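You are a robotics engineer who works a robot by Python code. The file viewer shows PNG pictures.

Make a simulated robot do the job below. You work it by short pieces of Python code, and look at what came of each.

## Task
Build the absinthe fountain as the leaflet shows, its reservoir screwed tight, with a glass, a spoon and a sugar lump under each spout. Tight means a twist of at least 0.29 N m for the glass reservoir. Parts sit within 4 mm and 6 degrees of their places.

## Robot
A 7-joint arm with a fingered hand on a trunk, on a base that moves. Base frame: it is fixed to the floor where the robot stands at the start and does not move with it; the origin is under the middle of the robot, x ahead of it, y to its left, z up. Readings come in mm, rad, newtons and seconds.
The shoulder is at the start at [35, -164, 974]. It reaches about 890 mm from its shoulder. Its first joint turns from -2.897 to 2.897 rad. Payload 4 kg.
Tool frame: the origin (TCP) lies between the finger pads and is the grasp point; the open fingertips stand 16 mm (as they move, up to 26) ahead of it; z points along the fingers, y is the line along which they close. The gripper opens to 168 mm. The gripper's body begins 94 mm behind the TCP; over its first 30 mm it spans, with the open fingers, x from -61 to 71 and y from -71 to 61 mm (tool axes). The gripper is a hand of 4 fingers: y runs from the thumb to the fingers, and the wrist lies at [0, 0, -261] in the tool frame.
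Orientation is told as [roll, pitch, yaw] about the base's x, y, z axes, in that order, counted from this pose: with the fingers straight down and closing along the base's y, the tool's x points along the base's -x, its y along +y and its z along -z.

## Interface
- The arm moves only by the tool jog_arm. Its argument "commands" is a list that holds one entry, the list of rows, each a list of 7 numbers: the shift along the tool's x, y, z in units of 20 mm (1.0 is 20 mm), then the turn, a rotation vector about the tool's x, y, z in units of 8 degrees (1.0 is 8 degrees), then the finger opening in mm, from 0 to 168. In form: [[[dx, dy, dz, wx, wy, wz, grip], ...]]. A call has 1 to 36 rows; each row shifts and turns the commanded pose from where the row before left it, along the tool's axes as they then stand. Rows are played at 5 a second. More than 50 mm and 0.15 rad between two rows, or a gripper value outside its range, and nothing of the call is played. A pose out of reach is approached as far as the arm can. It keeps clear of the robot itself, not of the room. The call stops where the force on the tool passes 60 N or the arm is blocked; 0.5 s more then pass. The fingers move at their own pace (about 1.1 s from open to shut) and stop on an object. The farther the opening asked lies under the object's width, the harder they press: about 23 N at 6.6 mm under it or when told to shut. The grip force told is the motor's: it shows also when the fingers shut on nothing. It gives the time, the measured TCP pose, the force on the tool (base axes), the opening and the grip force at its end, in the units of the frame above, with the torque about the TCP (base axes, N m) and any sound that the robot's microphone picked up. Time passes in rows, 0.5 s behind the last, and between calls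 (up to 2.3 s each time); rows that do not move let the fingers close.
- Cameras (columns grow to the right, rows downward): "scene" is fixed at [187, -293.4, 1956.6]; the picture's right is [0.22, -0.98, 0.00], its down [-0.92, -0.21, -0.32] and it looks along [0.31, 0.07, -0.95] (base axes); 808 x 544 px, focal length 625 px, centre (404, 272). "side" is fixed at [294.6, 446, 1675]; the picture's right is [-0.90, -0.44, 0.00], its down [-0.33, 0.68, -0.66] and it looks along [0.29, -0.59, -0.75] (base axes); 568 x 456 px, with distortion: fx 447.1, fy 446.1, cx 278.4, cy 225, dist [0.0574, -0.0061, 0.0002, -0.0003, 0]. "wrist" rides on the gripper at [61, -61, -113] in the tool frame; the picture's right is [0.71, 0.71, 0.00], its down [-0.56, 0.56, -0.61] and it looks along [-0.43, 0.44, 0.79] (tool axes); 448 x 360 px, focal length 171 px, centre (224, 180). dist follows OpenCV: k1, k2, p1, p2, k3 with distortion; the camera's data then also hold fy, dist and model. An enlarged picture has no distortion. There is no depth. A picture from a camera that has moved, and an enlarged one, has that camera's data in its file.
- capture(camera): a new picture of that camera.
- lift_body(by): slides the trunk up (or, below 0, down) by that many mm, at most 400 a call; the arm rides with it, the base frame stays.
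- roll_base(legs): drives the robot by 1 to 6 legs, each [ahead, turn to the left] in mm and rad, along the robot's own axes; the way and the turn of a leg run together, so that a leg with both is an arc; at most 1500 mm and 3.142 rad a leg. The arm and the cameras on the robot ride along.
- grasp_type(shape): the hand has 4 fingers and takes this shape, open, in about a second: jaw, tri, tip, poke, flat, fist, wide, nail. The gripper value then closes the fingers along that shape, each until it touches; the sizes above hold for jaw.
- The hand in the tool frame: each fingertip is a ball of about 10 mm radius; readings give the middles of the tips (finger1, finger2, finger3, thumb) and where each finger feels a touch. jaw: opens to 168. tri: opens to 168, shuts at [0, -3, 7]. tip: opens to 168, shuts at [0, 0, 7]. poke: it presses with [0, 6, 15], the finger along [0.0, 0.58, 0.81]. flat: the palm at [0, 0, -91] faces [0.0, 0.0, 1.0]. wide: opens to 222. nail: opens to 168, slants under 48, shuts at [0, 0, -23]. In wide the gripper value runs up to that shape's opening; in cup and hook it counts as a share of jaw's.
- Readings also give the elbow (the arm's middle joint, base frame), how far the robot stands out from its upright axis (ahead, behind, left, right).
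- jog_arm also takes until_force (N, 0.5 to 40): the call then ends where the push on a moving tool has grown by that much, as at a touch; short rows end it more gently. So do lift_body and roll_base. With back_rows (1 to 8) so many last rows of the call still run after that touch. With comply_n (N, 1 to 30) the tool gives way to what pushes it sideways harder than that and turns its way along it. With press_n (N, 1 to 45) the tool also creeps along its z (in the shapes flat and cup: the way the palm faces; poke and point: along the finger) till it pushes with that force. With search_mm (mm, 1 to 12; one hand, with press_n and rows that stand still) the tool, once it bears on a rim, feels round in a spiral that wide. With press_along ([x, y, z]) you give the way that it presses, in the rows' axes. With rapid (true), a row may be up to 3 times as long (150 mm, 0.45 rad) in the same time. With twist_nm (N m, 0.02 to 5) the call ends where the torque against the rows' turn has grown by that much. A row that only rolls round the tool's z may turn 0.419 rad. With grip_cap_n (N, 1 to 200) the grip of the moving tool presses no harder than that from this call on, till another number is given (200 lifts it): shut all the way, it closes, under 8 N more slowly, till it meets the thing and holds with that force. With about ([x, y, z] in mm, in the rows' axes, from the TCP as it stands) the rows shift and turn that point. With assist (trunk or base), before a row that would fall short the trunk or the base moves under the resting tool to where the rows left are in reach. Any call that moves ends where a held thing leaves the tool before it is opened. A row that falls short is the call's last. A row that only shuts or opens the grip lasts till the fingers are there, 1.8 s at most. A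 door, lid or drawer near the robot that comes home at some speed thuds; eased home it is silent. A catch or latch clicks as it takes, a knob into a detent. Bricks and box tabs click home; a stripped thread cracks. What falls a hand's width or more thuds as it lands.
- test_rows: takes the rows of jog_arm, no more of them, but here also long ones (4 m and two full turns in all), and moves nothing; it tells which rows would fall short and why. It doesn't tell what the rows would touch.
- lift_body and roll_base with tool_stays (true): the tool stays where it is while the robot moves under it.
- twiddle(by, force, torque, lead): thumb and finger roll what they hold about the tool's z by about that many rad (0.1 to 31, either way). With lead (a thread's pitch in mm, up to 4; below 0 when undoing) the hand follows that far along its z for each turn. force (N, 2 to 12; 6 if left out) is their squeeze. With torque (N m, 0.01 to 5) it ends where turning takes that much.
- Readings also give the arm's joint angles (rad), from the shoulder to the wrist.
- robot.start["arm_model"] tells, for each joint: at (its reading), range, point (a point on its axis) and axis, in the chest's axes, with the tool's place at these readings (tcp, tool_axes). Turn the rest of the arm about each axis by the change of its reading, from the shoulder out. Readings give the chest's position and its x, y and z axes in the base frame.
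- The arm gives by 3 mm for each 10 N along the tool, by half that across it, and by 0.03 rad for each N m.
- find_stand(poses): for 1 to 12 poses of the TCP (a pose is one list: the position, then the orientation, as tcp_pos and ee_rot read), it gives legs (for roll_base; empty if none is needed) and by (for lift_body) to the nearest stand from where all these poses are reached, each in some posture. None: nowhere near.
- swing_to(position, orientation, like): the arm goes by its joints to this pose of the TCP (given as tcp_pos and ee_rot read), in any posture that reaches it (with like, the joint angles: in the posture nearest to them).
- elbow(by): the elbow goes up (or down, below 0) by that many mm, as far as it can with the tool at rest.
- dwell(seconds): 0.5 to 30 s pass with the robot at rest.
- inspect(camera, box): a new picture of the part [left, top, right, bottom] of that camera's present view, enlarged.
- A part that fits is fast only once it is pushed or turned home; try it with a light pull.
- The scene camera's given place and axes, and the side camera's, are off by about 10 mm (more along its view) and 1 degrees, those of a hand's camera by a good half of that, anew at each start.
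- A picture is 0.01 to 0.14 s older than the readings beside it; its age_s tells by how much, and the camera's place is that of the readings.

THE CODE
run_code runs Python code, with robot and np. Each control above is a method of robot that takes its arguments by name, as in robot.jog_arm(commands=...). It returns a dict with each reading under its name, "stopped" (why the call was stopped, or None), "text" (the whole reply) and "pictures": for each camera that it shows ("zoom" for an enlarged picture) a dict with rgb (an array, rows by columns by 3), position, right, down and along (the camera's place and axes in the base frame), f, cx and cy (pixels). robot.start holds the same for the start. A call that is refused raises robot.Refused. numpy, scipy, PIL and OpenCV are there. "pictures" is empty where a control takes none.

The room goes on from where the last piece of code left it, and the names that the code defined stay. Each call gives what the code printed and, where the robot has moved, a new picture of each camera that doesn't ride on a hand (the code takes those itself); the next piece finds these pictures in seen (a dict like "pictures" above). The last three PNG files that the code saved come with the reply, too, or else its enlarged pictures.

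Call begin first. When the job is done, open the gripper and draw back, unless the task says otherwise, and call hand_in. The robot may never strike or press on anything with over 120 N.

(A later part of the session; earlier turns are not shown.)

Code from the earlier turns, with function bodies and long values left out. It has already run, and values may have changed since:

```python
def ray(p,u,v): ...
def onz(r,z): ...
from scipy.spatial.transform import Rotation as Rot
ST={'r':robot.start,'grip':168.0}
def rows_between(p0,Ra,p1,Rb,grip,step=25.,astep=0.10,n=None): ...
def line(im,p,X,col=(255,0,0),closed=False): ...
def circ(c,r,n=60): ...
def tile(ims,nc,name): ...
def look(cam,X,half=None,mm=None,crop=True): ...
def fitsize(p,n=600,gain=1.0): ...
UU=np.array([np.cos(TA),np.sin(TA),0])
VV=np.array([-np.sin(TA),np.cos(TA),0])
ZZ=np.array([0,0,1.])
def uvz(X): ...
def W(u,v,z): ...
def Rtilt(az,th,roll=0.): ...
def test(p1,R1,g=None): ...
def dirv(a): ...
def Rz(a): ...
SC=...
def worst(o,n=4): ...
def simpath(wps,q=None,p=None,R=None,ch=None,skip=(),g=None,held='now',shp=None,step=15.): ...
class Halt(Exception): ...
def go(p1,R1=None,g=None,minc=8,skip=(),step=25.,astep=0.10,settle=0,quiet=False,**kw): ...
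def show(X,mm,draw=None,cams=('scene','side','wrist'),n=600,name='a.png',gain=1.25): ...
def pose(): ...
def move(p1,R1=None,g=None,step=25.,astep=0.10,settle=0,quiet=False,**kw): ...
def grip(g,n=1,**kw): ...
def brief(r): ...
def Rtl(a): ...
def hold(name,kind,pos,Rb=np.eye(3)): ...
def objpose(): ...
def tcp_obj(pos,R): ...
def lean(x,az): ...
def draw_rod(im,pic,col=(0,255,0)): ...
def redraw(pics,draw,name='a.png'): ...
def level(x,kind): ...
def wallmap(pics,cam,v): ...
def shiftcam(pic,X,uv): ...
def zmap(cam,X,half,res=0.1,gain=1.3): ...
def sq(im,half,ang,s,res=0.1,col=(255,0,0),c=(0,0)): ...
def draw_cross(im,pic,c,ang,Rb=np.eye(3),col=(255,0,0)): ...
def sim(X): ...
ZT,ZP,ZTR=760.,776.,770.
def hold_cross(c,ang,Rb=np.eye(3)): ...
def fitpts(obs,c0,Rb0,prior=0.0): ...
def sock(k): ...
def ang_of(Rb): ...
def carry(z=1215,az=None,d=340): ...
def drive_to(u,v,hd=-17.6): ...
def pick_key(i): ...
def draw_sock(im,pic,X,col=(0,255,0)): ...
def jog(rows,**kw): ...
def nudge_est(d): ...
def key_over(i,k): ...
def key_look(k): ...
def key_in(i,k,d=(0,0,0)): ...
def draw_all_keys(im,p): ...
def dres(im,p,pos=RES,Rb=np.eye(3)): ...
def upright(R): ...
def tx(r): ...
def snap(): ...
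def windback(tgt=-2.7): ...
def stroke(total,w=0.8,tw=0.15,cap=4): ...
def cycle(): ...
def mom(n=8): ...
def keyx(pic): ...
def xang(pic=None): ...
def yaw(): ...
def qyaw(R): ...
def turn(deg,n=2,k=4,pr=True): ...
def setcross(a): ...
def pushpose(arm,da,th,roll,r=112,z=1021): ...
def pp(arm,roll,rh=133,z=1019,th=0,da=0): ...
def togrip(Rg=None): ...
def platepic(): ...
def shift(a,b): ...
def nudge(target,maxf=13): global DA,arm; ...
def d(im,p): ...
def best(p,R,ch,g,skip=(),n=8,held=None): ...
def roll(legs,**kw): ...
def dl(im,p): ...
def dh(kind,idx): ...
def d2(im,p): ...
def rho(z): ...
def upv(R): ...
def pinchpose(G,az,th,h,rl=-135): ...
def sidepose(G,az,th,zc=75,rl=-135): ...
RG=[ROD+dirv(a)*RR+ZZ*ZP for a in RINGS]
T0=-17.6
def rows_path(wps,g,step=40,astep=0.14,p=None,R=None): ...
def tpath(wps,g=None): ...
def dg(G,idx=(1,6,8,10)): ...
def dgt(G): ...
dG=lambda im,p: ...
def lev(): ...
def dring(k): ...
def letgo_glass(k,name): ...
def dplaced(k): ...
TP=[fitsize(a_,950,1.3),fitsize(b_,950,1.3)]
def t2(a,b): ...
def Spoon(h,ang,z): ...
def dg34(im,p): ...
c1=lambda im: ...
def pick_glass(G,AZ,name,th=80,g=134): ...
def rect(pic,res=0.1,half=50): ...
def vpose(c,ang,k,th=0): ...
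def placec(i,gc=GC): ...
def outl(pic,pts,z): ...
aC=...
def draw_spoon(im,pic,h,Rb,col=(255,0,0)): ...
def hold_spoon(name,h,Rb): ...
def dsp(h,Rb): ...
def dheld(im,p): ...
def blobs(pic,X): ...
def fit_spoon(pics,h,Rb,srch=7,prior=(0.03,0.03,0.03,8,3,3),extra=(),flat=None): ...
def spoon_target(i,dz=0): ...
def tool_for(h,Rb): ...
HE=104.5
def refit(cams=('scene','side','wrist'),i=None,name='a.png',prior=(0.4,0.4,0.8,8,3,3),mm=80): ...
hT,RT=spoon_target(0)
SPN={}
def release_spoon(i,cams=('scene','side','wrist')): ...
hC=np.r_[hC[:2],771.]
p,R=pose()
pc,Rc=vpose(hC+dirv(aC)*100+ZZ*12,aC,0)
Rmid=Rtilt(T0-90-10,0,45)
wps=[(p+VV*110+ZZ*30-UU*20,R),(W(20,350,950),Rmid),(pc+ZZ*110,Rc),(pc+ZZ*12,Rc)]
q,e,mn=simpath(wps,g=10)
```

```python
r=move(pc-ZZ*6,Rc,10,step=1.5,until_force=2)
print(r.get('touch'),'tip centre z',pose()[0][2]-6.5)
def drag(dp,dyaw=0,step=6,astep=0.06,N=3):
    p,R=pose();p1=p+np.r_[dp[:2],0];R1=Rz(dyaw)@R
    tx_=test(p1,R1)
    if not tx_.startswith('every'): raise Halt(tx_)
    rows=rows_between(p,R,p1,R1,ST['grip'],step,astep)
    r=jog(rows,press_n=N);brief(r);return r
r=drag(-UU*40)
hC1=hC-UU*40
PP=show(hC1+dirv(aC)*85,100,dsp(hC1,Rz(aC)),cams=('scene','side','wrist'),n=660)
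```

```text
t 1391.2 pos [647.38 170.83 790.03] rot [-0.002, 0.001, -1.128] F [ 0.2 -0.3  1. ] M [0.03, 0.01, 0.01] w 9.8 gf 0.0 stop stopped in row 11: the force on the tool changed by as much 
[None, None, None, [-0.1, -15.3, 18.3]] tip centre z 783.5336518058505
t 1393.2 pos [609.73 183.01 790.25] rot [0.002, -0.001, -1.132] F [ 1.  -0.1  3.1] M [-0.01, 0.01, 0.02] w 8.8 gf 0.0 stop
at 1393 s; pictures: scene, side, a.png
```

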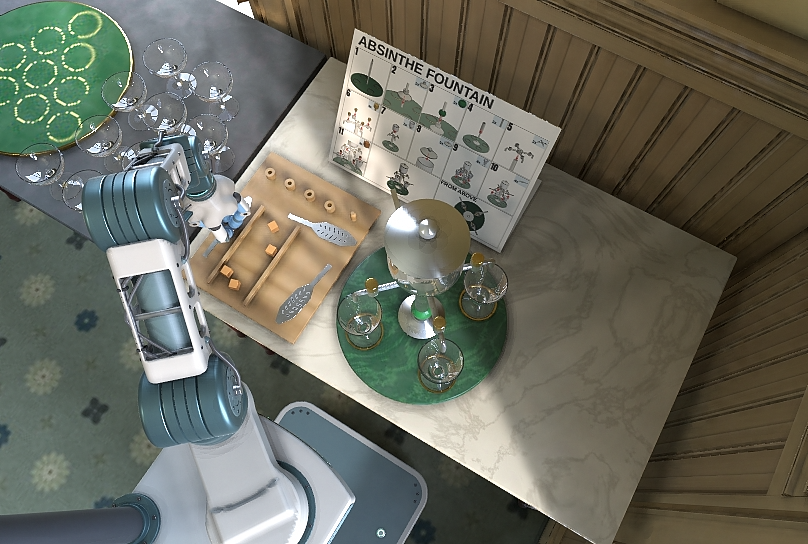

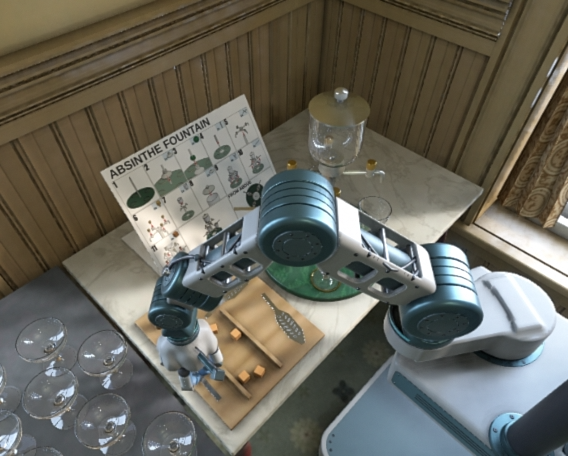

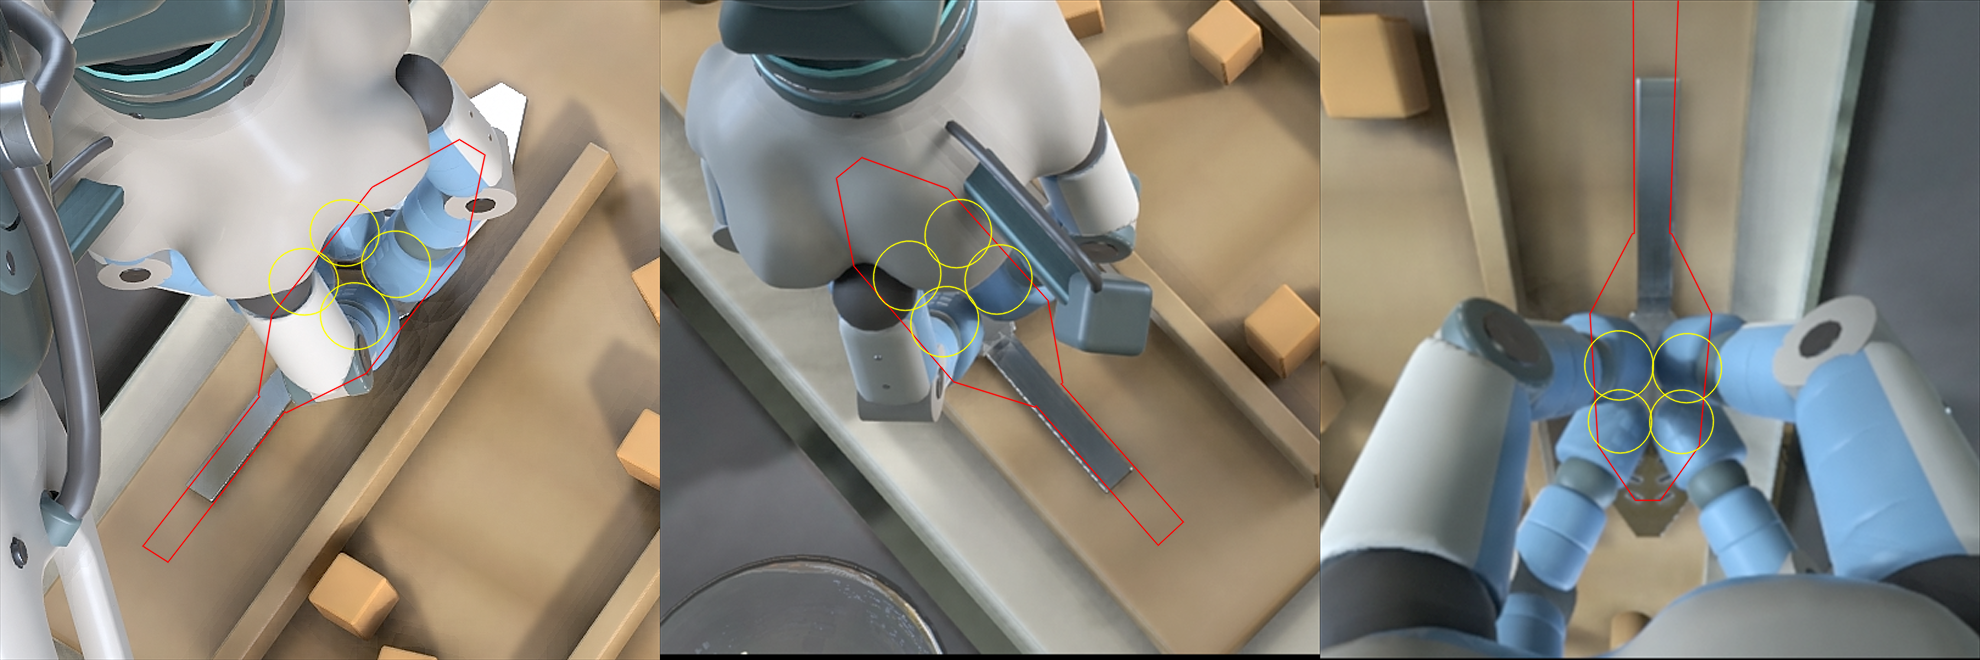

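```python
def find_flat(h,ang,cams=('scene','side','wrist'),srch=25,name=None,z=771.):
    """fit a spoon that lies flat, from its slots"""
    h=np.r_[h[:2],z];Rb=Rz(ang);PP=show(h+Rb[:,0]*90,100,None,cams=cams,n=660,name=None)
    h2,R2=fit_spoon(PP,h,Rb,srch=srch,prior=(0.01,0.01,3,100,100,0.5));a2=ang_of(R2);h2=np.r_[h2[:2],z]
    if name:
        ims=[]
        for p_ in PP:
            im=p_['rgb'].copy();draw_spoon(im,p_,h2,Rz(a2));ims.append(im)
        tile(ims,len(ims),name)
    print('spoon at',uvz(h2),'dir',round(a2-T0,2));return h2,a2
def setdown_on(h,ang,x=108,N=3):
    pc,Rc=vpose(np.r_[h[:2],771]+dirv(ang)*x+ZZ*12.5,ang,0)
    move(pc+ZZ*5,Rc,10,step=10,quiet=True);move(pc+ZZ*0.5,Rc,10,step=3,quiet=True)
    r=jog([[0,0,0,0,0,0,10]]*7,press_n=N);brief(r);print(r.get('touch'))
p,R=pose();move(p+ZZ*6,R,10,step=3,quiet=True)
hC1=hC-UU*17
setdown_on(hC1,aC,N=3.5)
r=drag(-UU*40,step=4,N=3.5)
hC2=hC1-UU*40
PP=show(hC2+dirv(aC)*75,100,dsp(hC2,Rz(aC)),cams=('scene','side','wrist'),n=660)
```

```text
t 1397.6 pos [638.36 173.12 790.75] rot [-0.001, 0.0, -1.119] F [-1.5 -0.3  3.3] M [0.0, 0.04, 0.0] w 10.3 gf 0.0 stop 
[None, [0.4, 14.7, 17.4], None, [-0.5, -14.2, 18.6]]
t 1400.2 pos [600.56 185.18 790.79] rot [0.002, -0.001, -1.122] F [ 0.9 -0.3  3.5] M [0.02, -0.05, -0.02] w 10.9 gf 0.1 stop
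at 1400 s; pictures: scene, side, a.png
```

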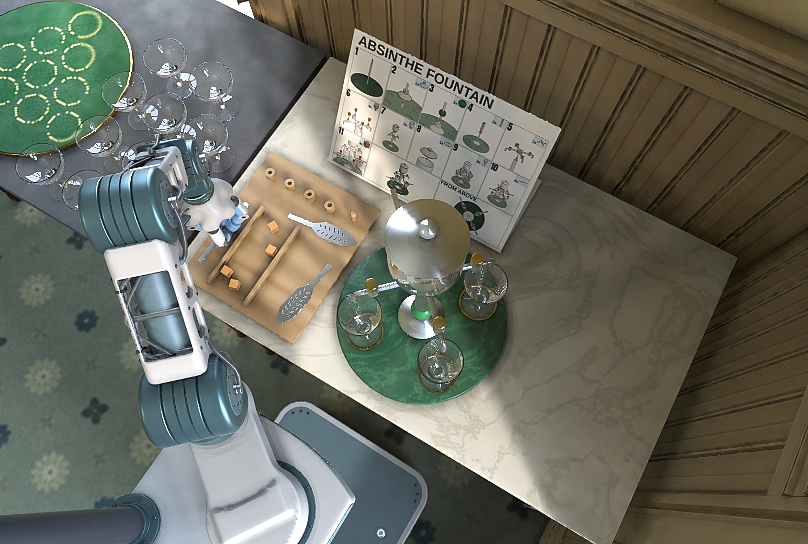

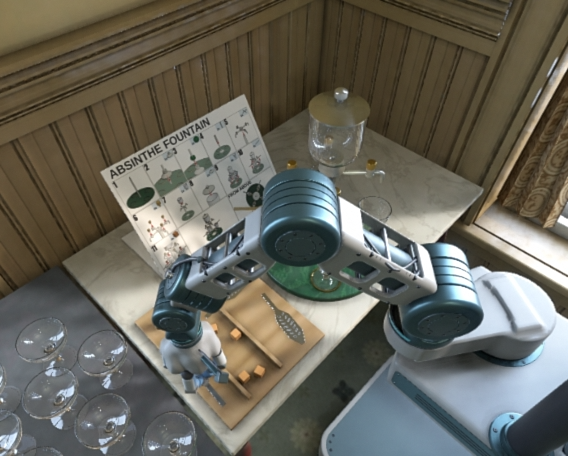

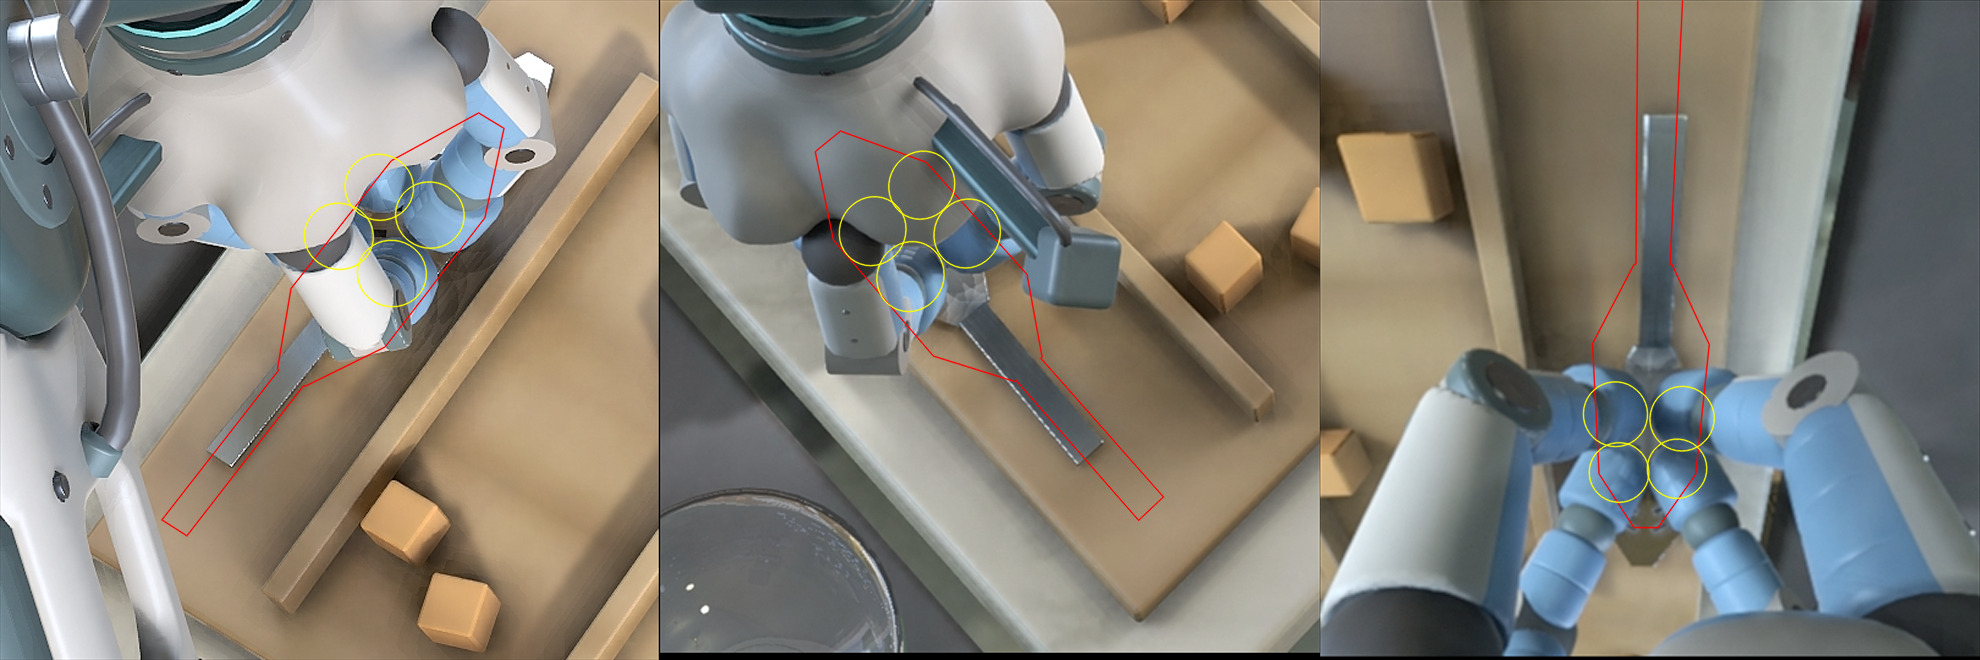

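```python
hC2=hC1-UU*15+VV*0.8
p,R=pose();move(p+ZZ*6,R,10,step=3,quiet=True)
setdown_on(hC2,aC,x=115,N=7)
def tipend():
    return fitsize(look('side',W(-150,447,772),mm=60),600,1.2)
Q_=[tipend()]
for i in range(2):
    r=drag(-UU*15,step=2.5,N=7);Q_.append(tipend());print(r.get('touch'))
ims=[]
for j,p_ in enumerate(Q_):
    im=p_['rgb'].copy();draw_spoon(im,p_,hC2-UU*15*j,Rz(aC));ims.append(im)
tile(ims,3,'a.png')
```

```text
t 1405.4 pos [631.18 176.28 790.46] rot [0.002, 0.001, -1.122] F [ 0.4 -0.7  8.2] M [0.0, 0.03, -0.01] w 9.3 gf 0.0 stop 
[[14.5, -0.5, 17.4], [-0.5, 14.6, 18.1], [-14.8, -0.9, 18.1], [-0.7, -15.2, 17.4]]
t 1407.4 pos [617.12 180.81 790.29] rot [0.004, 0.0, -1.123] F [1.8 0.6 6.6] M [-0.04, -0.02, -0.02] w 10.6 gf 0.1 stop 
[[15.6, -3.4, 17.8], [1.2, 14.6, 18.0], [-15.1, -2.6, 18.8], [0.4, -14.7, 18.2]]
t 1409.2 pos [602.92 185.21 790.32] rot [0.004, -0.001, -1.124] F [ 1.3 -1.6  6.9] M [-0.08, -0.04, 0.03] w 9.9 gf 0.0 stop 
[[14.8, -1.7, 18.3], [1.1, 15.1, 18.2], [-15.9, -0.7, 18.4], [0.1, -13.3, 18.1]]
at 1409 s; pictures: scene, side, a.png
```

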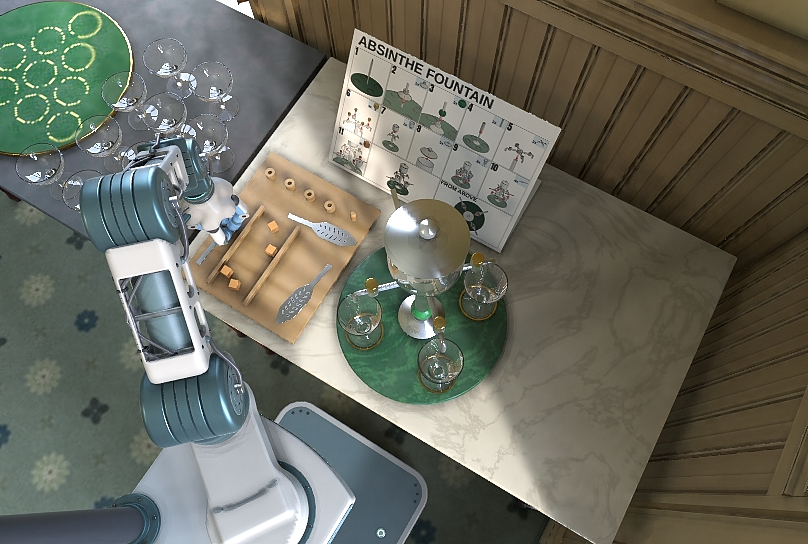

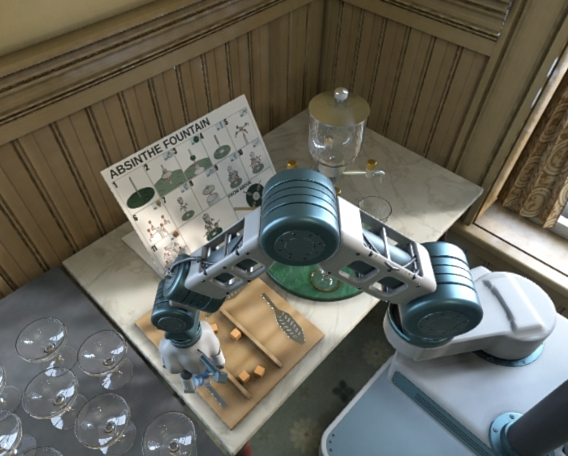

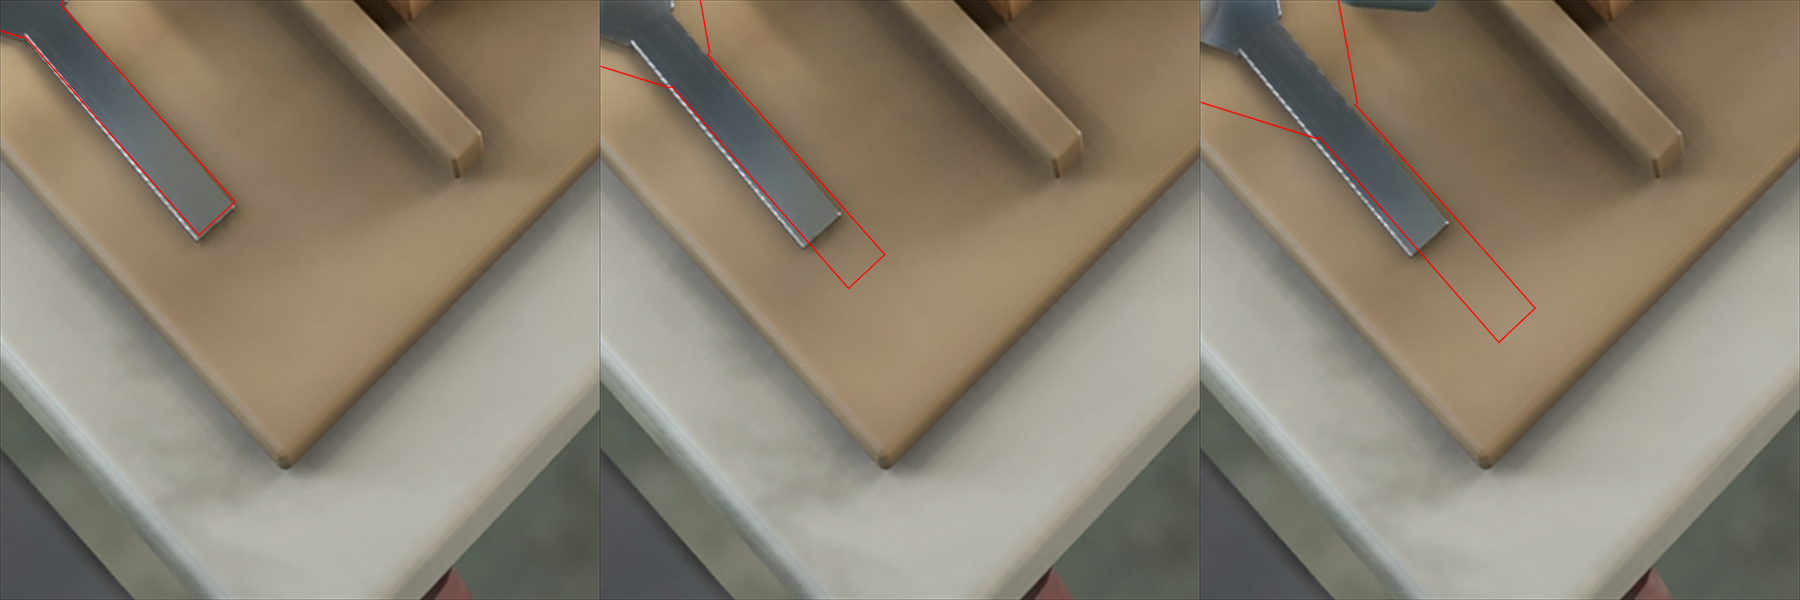

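```python
p,R=pose();move(p+ZZ*22,R,10,step=5,quiet=True)
hC3=hC2-UU*4.5+VV*0.7
pg,Rg=vpose(hC3+dirv(aC)*22+ZZ*11.5,aC,0)
go(pg+ZZ*18,Rg,30,minc=3,skip=('spC',))
hC3,aC3=find_flat(hC3,aC,srch=5,name='b.png')
SC['spC']=Spoon(hC3,aC3,770)
pg,Rg=vpose(hC3+dirv(aC3)*22+ZZ*11.3,aC3,0)
move(pg+ZZ*1,Rg,30,step=4,quiet=True)
r=jog([[0,0,0,0,0,0,30]]*7,press_n=2.5);brief(r);print(r['touch'],r['fingertips'])
r=jog([[0,0,0,0,0,0,0]]*7,press_n=2.5,grip_cap_n=5);brief(r);print(r['touch'],r['fingertips'])
PP=show(hC3+dirv(aC3)*60,85,dsp(hC3,Rz(aC3)),cams=('scene','side','wrist'),n=660)
```

```text
t 1413.0 pos [539.04 208.93 806.52] rot [-0.002, 0.001, -1.12] F [-0.1  0.   0.1] M [0.0, 0.02, -0.01] w 30.0 gf 0.1 stop 
    q [-1.07, 0.2, 0.64, 1.98, -0.0, 0.52, 0.09] clear [(11.5, 'cp1', 'knuckle0'), (18.4, 'rail1', 'tip2'), (19.8, 'tray', 'tip0')]
slots [10, 0, 14] rms 0.28 shift [-0.26 -0.04  0.18] roll,pitch(+down),yaw [-0.02 -0.95 -1.58]
spoon at [-130.56  449.23  771.  ] dir -3.31
t 1417.0 pos [538.65 209.25 789.28] rot [-0.004, 0.0, -1.146] F [ 0.6 -0.2  2.4] M [-0.01, -0.04, 0.0] w 30.6 gf 0.2 stop 
[[25.0, -0.1, 18.0], [-0.2, 24.3, 18.6], None, [-0.1, -24.8, 18.3]] [[24.7, 0.4, 6.8], [-0.5, 24.5, 7.2], [-23.8, -0.3, 7.3], [0.3, -24.9, 7.2]]
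t 1418.7 pos [538.79 209.28 789.22] rot [-0.005, 0.0, -1.146] F [ 0.7 -0.2  1.5] M [-0.01, 0.05, -0.03] w 2.4 gf 5.4 stop 
[[12.2, -4.9, 16.4], [-4.6, 12.3, 15.8], [-11.1, 4.7, 15.8], [3.9, -11.8, 16.5]] [[12.8, 0.4, 7.8], [-0.4, 12.0, 6.8], [-11.7, 0.4, 7.1], [0.1, -12.5, 6.9]]
at 1419 s; pictures: scene, side, b.png, a.png
```

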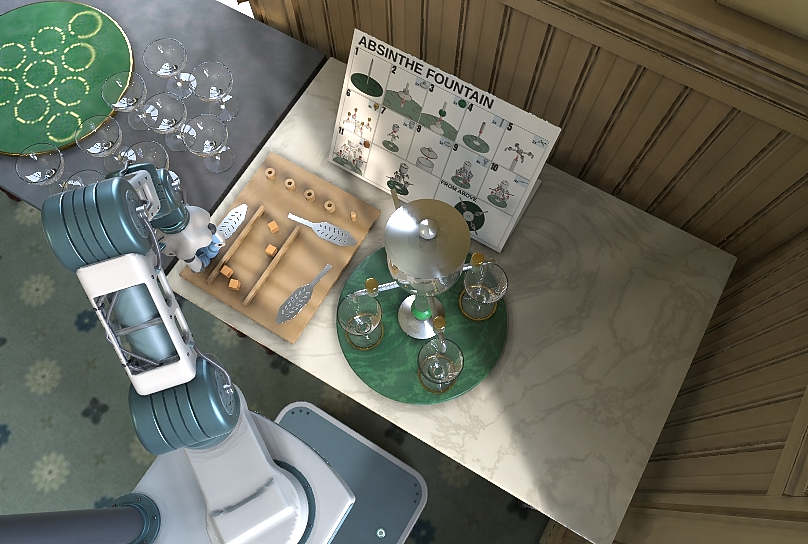

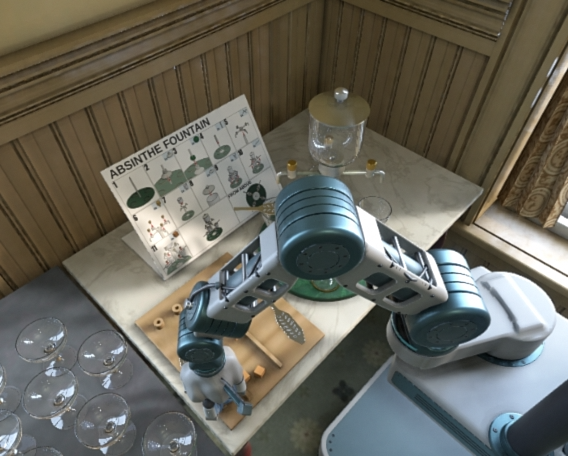

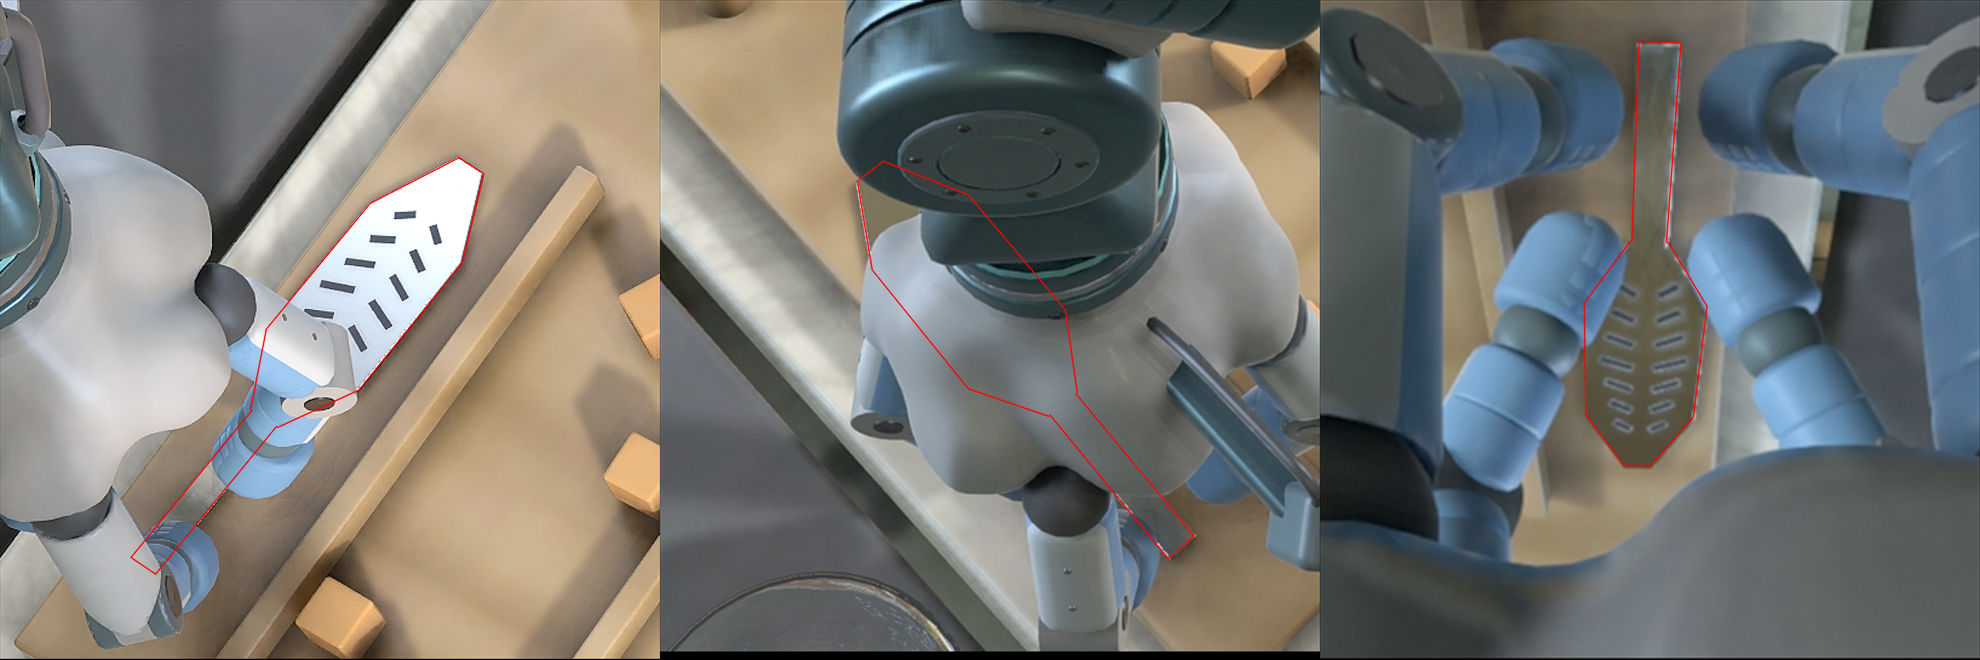

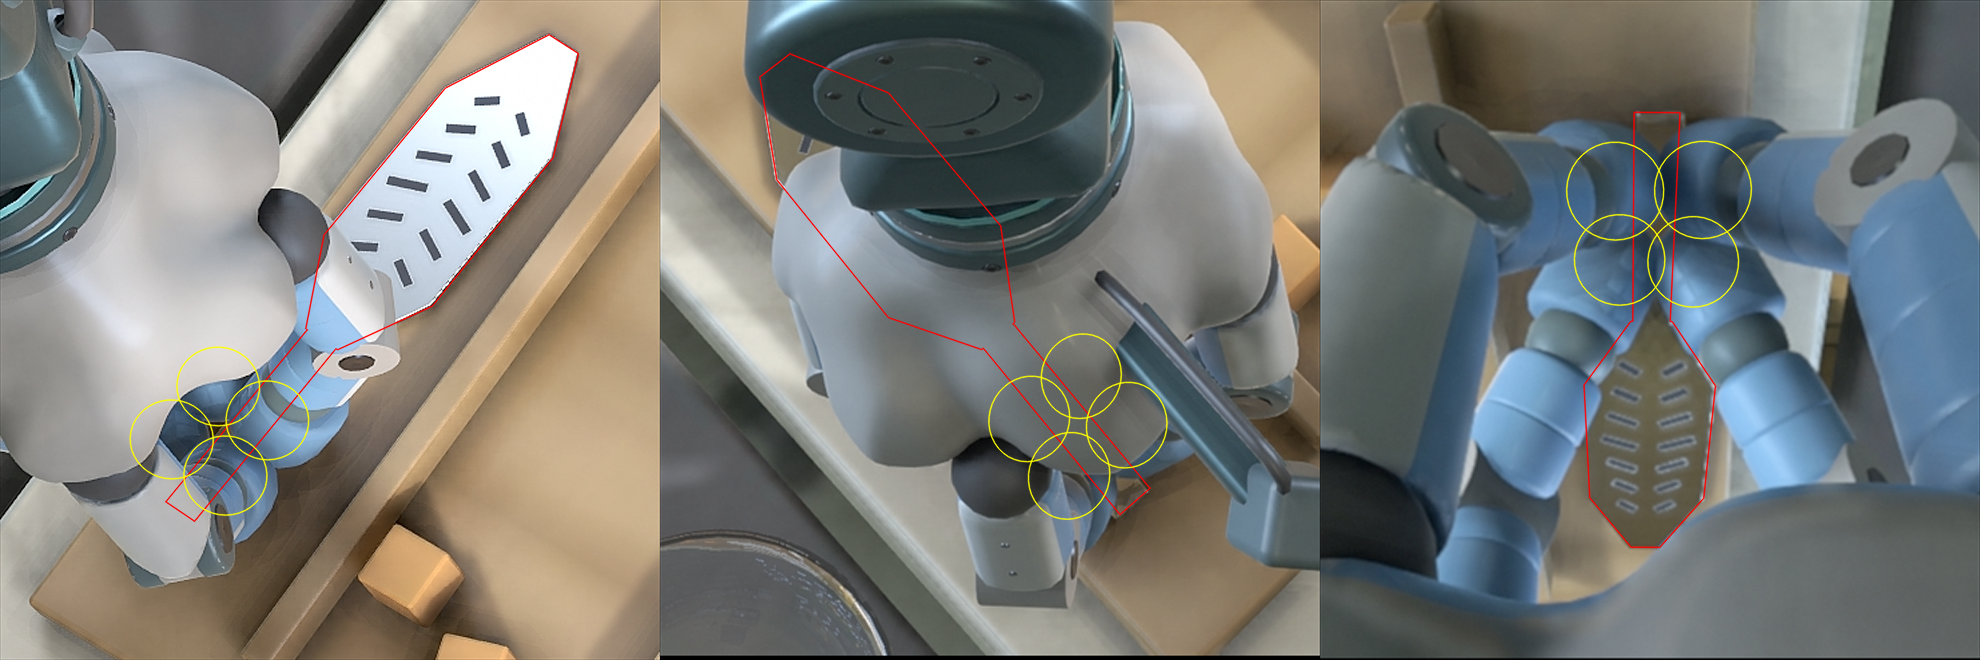

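```python
import inspect as _ins
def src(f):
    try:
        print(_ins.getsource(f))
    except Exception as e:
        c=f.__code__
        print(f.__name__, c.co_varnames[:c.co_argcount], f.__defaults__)
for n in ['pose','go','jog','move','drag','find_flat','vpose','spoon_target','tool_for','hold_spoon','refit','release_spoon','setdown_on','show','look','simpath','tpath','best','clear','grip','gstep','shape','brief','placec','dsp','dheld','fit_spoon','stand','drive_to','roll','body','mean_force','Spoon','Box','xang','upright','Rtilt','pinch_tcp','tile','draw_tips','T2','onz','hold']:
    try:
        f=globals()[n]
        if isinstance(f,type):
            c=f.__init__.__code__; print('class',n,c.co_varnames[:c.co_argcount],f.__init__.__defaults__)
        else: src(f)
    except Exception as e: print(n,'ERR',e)
print(ST.keys()); print(SC.keys())
```

```text
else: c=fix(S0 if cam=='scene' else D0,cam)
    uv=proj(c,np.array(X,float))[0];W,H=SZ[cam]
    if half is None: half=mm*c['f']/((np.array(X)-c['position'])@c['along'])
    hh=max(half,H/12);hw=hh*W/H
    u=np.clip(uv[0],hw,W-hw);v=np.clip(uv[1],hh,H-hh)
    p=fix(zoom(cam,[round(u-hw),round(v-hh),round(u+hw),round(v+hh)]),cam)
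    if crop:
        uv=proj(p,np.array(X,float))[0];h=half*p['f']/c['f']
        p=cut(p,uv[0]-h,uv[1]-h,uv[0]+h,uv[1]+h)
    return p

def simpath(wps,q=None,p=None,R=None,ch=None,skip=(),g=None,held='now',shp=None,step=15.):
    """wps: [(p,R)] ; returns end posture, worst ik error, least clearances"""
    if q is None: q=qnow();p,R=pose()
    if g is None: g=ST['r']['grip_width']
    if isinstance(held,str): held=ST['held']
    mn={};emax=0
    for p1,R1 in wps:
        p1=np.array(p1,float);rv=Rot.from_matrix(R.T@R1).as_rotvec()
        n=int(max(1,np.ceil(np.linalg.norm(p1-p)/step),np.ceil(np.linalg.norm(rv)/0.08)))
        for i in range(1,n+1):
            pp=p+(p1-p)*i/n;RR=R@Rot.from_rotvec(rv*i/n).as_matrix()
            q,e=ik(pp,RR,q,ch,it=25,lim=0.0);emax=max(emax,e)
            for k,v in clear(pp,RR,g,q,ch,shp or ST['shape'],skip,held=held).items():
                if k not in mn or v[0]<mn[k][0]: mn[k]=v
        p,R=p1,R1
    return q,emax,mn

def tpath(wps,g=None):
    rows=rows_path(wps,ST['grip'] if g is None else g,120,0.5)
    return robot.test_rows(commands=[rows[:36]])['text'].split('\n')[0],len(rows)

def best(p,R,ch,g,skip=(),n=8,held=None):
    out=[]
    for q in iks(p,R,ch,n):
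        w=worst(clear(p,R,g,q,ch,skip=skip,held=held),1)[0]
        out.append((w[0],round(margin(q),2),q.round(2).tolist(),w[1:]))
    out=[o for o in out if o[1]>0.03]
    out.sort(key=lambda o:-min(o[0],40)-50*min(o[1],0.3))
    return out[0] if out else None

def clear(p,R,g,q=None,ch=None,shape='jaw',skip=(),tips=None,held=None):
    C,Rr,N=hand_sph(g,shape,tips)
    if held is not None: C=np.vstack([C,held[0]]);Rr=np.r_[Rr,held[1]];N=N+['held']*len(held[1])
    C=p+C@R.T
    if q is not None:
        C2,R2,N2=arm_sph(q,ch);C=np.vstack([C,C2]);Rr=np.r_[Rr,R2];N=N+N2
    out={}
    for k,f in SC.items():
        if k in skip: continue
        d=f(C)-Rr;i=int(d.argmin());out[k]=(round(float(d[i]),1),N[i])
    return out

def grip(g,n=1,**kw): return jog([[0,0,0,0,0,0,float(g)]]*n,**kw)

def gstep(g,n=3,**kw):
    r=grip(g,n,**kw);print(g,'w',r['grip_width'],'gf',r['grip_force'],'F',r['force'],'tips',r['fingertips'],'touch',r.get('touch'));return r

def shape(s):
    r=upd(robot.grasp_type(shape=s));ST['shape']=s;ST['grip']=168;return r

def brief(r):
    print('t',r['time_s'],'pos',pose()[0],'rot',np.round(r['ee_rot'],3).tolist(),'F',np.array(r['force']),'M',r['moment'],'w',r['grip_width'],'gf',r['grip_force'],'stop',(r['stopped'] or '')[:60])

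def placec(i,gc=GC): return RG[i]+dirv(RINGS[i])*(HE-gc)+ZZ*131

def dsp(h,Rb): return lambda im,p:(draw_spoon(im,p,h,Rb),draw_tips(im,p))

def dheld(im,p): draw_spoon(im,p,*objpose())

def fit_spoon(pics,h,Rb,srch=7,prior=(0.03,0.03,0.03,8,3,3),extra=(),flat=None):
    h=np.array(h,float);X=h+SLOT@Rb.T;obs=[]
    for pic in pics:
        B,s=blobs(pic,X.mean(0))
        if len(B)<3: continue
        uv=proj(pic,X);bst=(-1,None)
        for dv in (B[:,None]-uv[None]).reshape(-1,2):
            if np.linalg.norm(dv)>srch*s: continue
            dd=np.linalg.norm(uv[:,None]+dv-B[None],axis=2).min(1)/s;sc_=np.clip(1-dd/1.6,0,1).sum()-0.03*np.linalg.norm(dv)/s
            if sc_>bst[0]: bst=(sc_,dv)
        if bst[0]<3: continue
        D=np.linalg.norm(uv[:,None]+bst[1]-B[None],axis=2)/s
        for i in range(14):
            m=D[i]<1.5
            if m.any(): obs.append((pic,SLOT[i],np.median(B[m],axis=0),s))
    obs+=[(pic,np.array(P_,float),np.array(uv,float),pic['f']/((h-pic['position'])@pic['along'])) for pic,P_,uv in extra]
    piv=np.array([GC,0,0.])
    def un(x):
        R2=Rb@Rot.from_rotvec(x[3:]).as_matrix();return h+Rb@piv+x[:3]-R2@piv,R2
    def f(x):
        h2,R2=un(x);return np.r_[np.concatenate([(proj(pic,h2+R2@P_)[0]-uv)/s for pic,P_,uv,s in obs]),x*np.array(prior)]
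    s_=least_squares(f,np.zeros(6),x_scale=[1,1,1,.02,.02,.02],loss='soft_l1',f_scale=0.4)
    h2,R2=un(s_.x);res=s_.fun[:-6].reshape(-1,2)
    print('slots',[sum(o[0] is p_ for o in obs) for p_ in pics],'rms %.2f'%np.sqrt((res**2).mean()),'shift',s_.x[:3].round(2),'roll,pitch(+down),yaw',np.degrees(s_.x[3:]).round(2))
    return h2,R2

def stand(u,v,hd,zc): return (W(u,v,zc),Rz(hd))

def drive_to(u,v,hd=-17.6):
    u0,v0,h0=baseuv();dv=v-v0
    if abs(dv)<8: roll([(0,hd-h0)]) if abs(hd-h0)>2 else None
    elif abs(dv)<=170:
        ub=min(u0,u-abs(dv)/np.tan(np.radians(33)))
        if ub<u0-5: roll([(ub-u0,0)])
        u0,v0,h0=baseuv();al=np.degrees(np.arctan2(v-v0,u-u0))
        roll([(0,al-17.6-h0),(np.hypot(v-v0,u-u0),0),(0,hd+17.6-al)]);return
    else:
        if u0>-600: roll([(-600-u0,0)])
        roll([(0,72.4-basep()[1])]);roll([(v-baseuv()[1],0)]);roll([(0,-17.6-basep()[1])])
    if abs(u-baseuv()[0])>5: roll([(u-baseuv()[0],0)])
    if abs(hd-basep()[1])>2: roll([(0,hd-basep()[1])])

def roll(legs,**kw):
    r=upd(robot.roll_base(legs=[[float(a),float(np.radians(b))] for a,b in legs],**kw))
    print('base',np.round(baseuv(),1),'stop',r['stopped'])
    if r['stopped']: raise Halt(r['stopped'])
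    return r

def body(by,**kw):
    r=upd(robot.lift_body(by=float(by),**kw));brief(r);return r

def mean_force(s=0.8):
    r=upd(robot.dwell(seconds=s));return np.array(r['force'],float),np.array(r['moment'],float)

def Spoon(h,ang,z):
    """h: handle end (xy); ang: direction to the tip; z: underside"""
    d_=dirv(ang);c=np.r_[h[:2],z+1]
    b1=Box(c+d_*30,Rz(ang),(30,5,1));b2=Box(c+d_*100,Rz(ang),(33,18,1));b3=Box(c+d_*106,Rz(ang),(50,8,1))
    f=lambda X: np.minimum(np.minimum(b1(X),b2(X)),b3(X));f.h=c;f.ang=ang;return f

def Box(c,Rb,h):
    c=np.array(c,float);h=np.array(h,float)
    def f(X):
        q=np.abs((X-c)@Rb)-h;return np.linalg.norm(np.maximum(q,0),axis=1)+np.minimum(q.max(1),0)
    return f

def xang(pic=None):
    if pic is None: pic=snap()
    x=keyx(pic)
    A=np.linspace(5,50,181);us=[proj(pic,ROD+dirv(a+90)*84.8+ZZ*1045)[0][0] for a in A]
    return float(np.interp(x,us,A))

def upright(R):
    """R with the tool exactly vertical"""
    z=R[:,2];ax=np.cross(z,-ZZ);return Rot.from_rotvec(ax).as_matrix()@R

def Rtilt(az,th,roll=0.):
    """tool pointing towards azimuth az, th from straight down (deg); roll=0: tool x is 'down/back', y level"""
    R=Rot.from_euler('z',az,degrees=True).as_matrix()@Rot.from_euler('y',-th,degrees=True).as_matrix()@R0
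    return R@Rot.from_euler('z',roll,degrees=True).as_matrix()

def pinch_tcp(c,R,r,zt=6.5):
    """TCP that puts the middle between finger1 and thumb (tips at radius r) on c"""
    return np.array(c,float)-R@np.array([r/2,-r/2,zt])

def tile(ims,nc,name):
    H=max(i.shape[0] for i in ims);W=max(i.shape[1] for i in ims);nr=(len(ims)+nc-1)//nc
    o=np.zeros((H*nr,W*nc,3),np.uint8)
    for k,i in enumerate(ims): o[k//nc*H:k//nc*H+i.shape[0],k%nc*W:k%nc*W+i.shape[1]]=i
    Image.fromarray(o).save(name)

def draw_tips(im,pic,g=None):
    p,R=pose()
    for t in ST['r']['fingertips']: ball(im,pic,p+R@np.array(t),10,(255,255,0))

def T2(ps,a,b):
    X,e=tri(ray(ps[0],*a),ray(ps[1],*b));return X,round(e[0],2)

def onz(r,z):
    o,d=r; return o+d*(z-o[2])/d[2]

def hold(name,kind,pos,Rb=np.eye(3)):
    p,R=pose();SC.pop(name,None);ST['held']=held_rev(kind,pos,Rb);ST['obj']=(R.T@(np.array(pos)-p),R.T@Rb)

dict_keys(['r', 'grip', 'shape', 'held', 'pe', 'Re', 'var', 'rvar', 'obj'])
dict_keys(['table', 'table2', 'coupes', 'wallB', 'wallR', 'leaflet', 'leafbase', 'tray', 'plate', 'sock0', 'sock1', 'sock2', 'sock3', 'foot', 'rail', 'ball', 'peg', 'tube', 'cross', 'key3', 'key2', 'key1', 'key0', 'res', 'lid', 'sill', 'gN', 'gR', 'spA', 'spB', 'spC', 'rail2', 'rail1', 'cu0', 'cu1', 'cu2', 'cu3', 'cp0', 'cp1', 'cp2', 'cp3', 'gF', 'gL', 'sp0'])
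at 1419 s; pictures: none, as the robot has not moved
```

```python
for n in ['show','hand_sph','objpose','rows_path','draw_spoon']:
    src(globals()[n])
print(ST['r']['text'])
print(hC3,aC3)
ps=show(hC3+dirv(aC3)*50,110,None)
```

```text
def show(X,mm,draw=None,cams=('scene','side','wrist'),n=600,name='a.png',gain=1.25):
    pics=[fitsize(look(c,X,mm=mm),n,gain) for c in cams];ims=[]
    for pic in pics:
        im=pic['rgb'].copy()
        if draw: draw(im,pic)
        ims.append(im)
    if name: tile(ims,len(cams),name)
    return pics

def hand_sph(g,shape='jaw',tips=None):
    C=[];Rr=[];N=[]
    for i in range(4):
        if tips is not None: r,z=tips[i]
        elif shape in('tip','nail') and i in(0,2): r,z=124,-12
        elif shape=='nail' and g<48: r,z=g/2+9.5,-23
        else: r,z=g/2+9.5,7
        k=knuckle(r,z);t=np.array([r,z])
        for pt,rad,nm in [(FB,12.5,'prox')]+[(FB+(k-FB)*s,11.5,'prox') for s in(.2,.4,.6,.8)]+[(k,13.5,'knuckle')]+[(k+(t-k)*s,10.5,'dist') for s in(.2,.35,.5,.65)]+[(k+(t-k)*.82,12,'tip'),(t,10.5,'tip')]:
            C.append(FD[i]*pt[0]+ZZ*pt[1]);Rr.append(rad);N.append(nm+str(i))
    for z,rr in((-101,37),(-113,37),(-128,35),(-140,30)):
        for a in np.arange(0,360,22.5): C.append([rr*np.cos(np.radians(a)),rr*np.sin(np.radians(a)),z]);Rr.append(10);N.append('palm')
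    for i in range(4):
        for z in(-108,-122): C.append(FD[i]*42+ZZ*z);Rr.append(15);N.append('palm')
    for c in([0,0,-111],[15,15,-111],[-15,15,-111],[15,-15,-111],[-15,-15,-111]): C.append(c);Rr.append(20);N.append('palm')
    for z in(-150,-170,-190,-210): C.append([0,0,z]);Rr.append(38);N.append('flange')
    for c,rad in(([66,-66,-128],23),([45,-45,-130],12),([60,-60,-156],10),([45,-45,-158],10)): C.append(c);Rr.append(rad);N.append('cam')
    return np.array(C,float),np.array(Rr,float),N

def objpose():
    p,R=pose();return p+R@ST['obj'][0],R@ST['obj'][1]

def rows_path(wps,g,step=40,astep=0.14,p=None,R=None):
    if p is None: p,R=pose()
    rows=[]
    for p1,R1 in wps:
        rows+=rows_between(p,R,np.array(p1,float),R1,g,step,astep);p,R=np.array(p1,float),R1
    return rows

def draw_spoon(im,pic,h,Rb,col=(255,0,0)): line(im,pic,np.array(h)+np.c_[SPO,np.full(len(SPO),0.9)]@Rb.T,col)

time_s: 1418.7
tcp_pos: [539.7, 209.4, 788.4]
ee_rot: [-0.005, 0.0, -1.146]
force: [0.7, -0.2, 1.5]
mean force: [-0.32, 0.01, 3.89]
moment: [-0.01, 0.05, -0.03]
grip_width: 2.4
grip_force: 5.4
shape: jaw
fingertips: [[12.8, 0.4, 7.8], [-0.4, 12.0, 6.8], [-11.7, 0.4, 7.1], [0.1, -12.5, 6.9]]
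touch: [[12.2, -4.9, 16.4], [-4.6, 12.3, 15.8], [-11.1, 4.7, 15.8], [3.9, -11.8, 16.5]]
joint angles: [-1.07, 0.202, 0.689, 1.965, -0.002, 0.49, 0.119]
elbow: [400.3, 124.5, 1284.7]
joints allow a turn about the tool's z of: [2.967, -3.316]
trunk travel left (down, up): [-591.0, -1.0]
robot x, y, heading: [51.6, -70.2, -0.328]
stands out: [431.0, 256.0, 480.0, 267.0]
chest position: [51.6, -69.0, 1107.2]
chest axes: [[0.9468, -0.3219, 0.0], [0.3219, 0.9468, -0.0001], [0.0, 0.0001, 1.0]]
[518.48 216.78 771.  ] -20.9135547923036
at 1419 s; pictures: a.png
```

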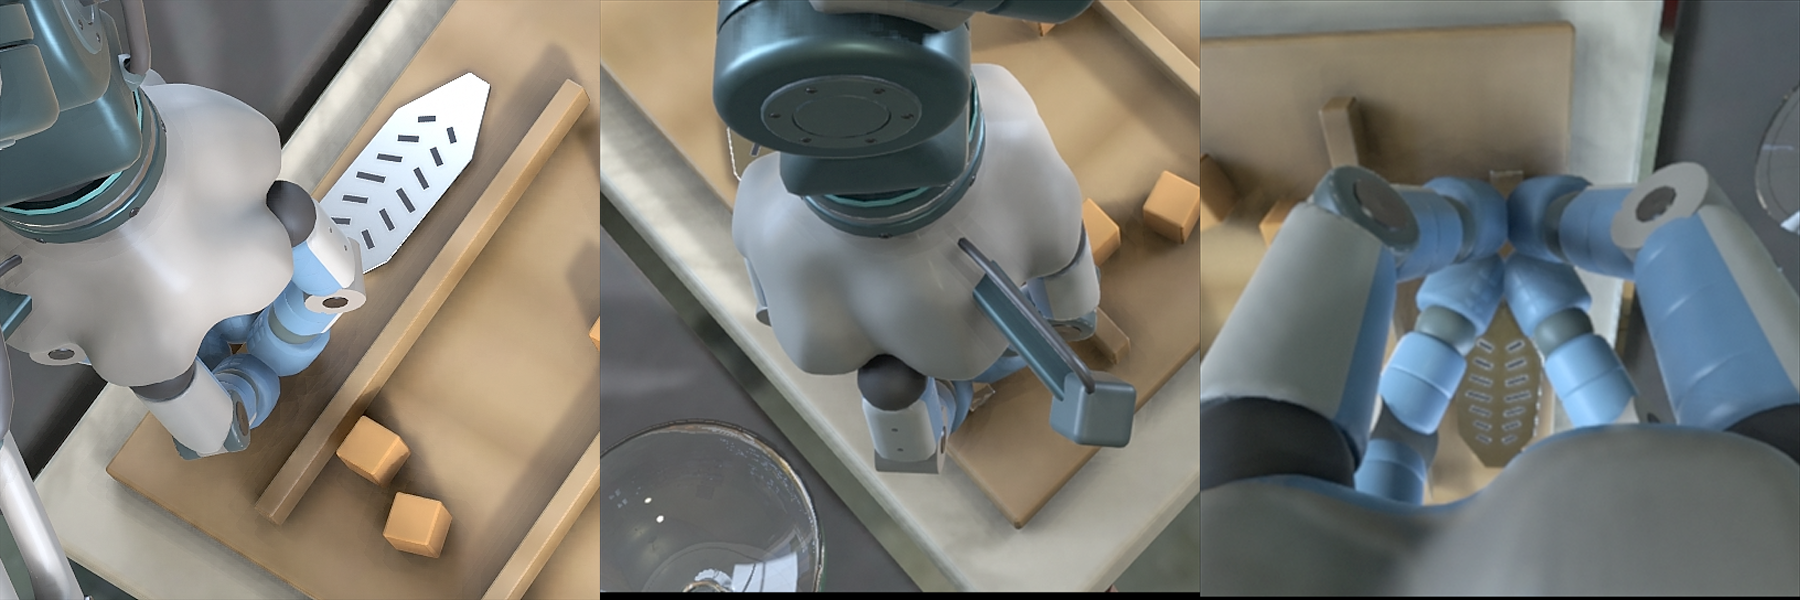

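```python
r=drag(-dirv(aC3)*24,0,step=4,N=2);print(r.get('touch'),r['fingertips'])
hC4,aC4=find_flat(hC3-dirv(aC3)*24,aC3,cams=('scene','wrist'),srch=28,name='a.png')
print(uvz(pose()[0]))
```

```text
t 1420.5 pos [516.3  217.97 789.18] rot [-0.005, 0.0, -1.146] F [0.3 0.5 1.3] M [0.01, 0.03, 0.0] w 2.8 gf 5.6 stop 
[[11.9, -5.0, 16.9], [-5.0, 12.3, 16.0], [-10.8, 3.7, 15.6], [3.7, -10.7, 16.4]] [[12.8, 0.4, 7.8], [-0.1, 12.9, 6.0], [-11.7, 0.4, 7.1], [0.1, -12.5, 6.9]]
slots [12, 14] rms 0.30 shift [0.86 0.1  0.03] roll,pitch(+down),yaw [-0.01 -0.26 -0.11]
spoon at [-153.73  451.01  771.  ] dir -3.42
[-133.    449.71  789.18]
at 1421 s; pictures: scene, side, a.png
```

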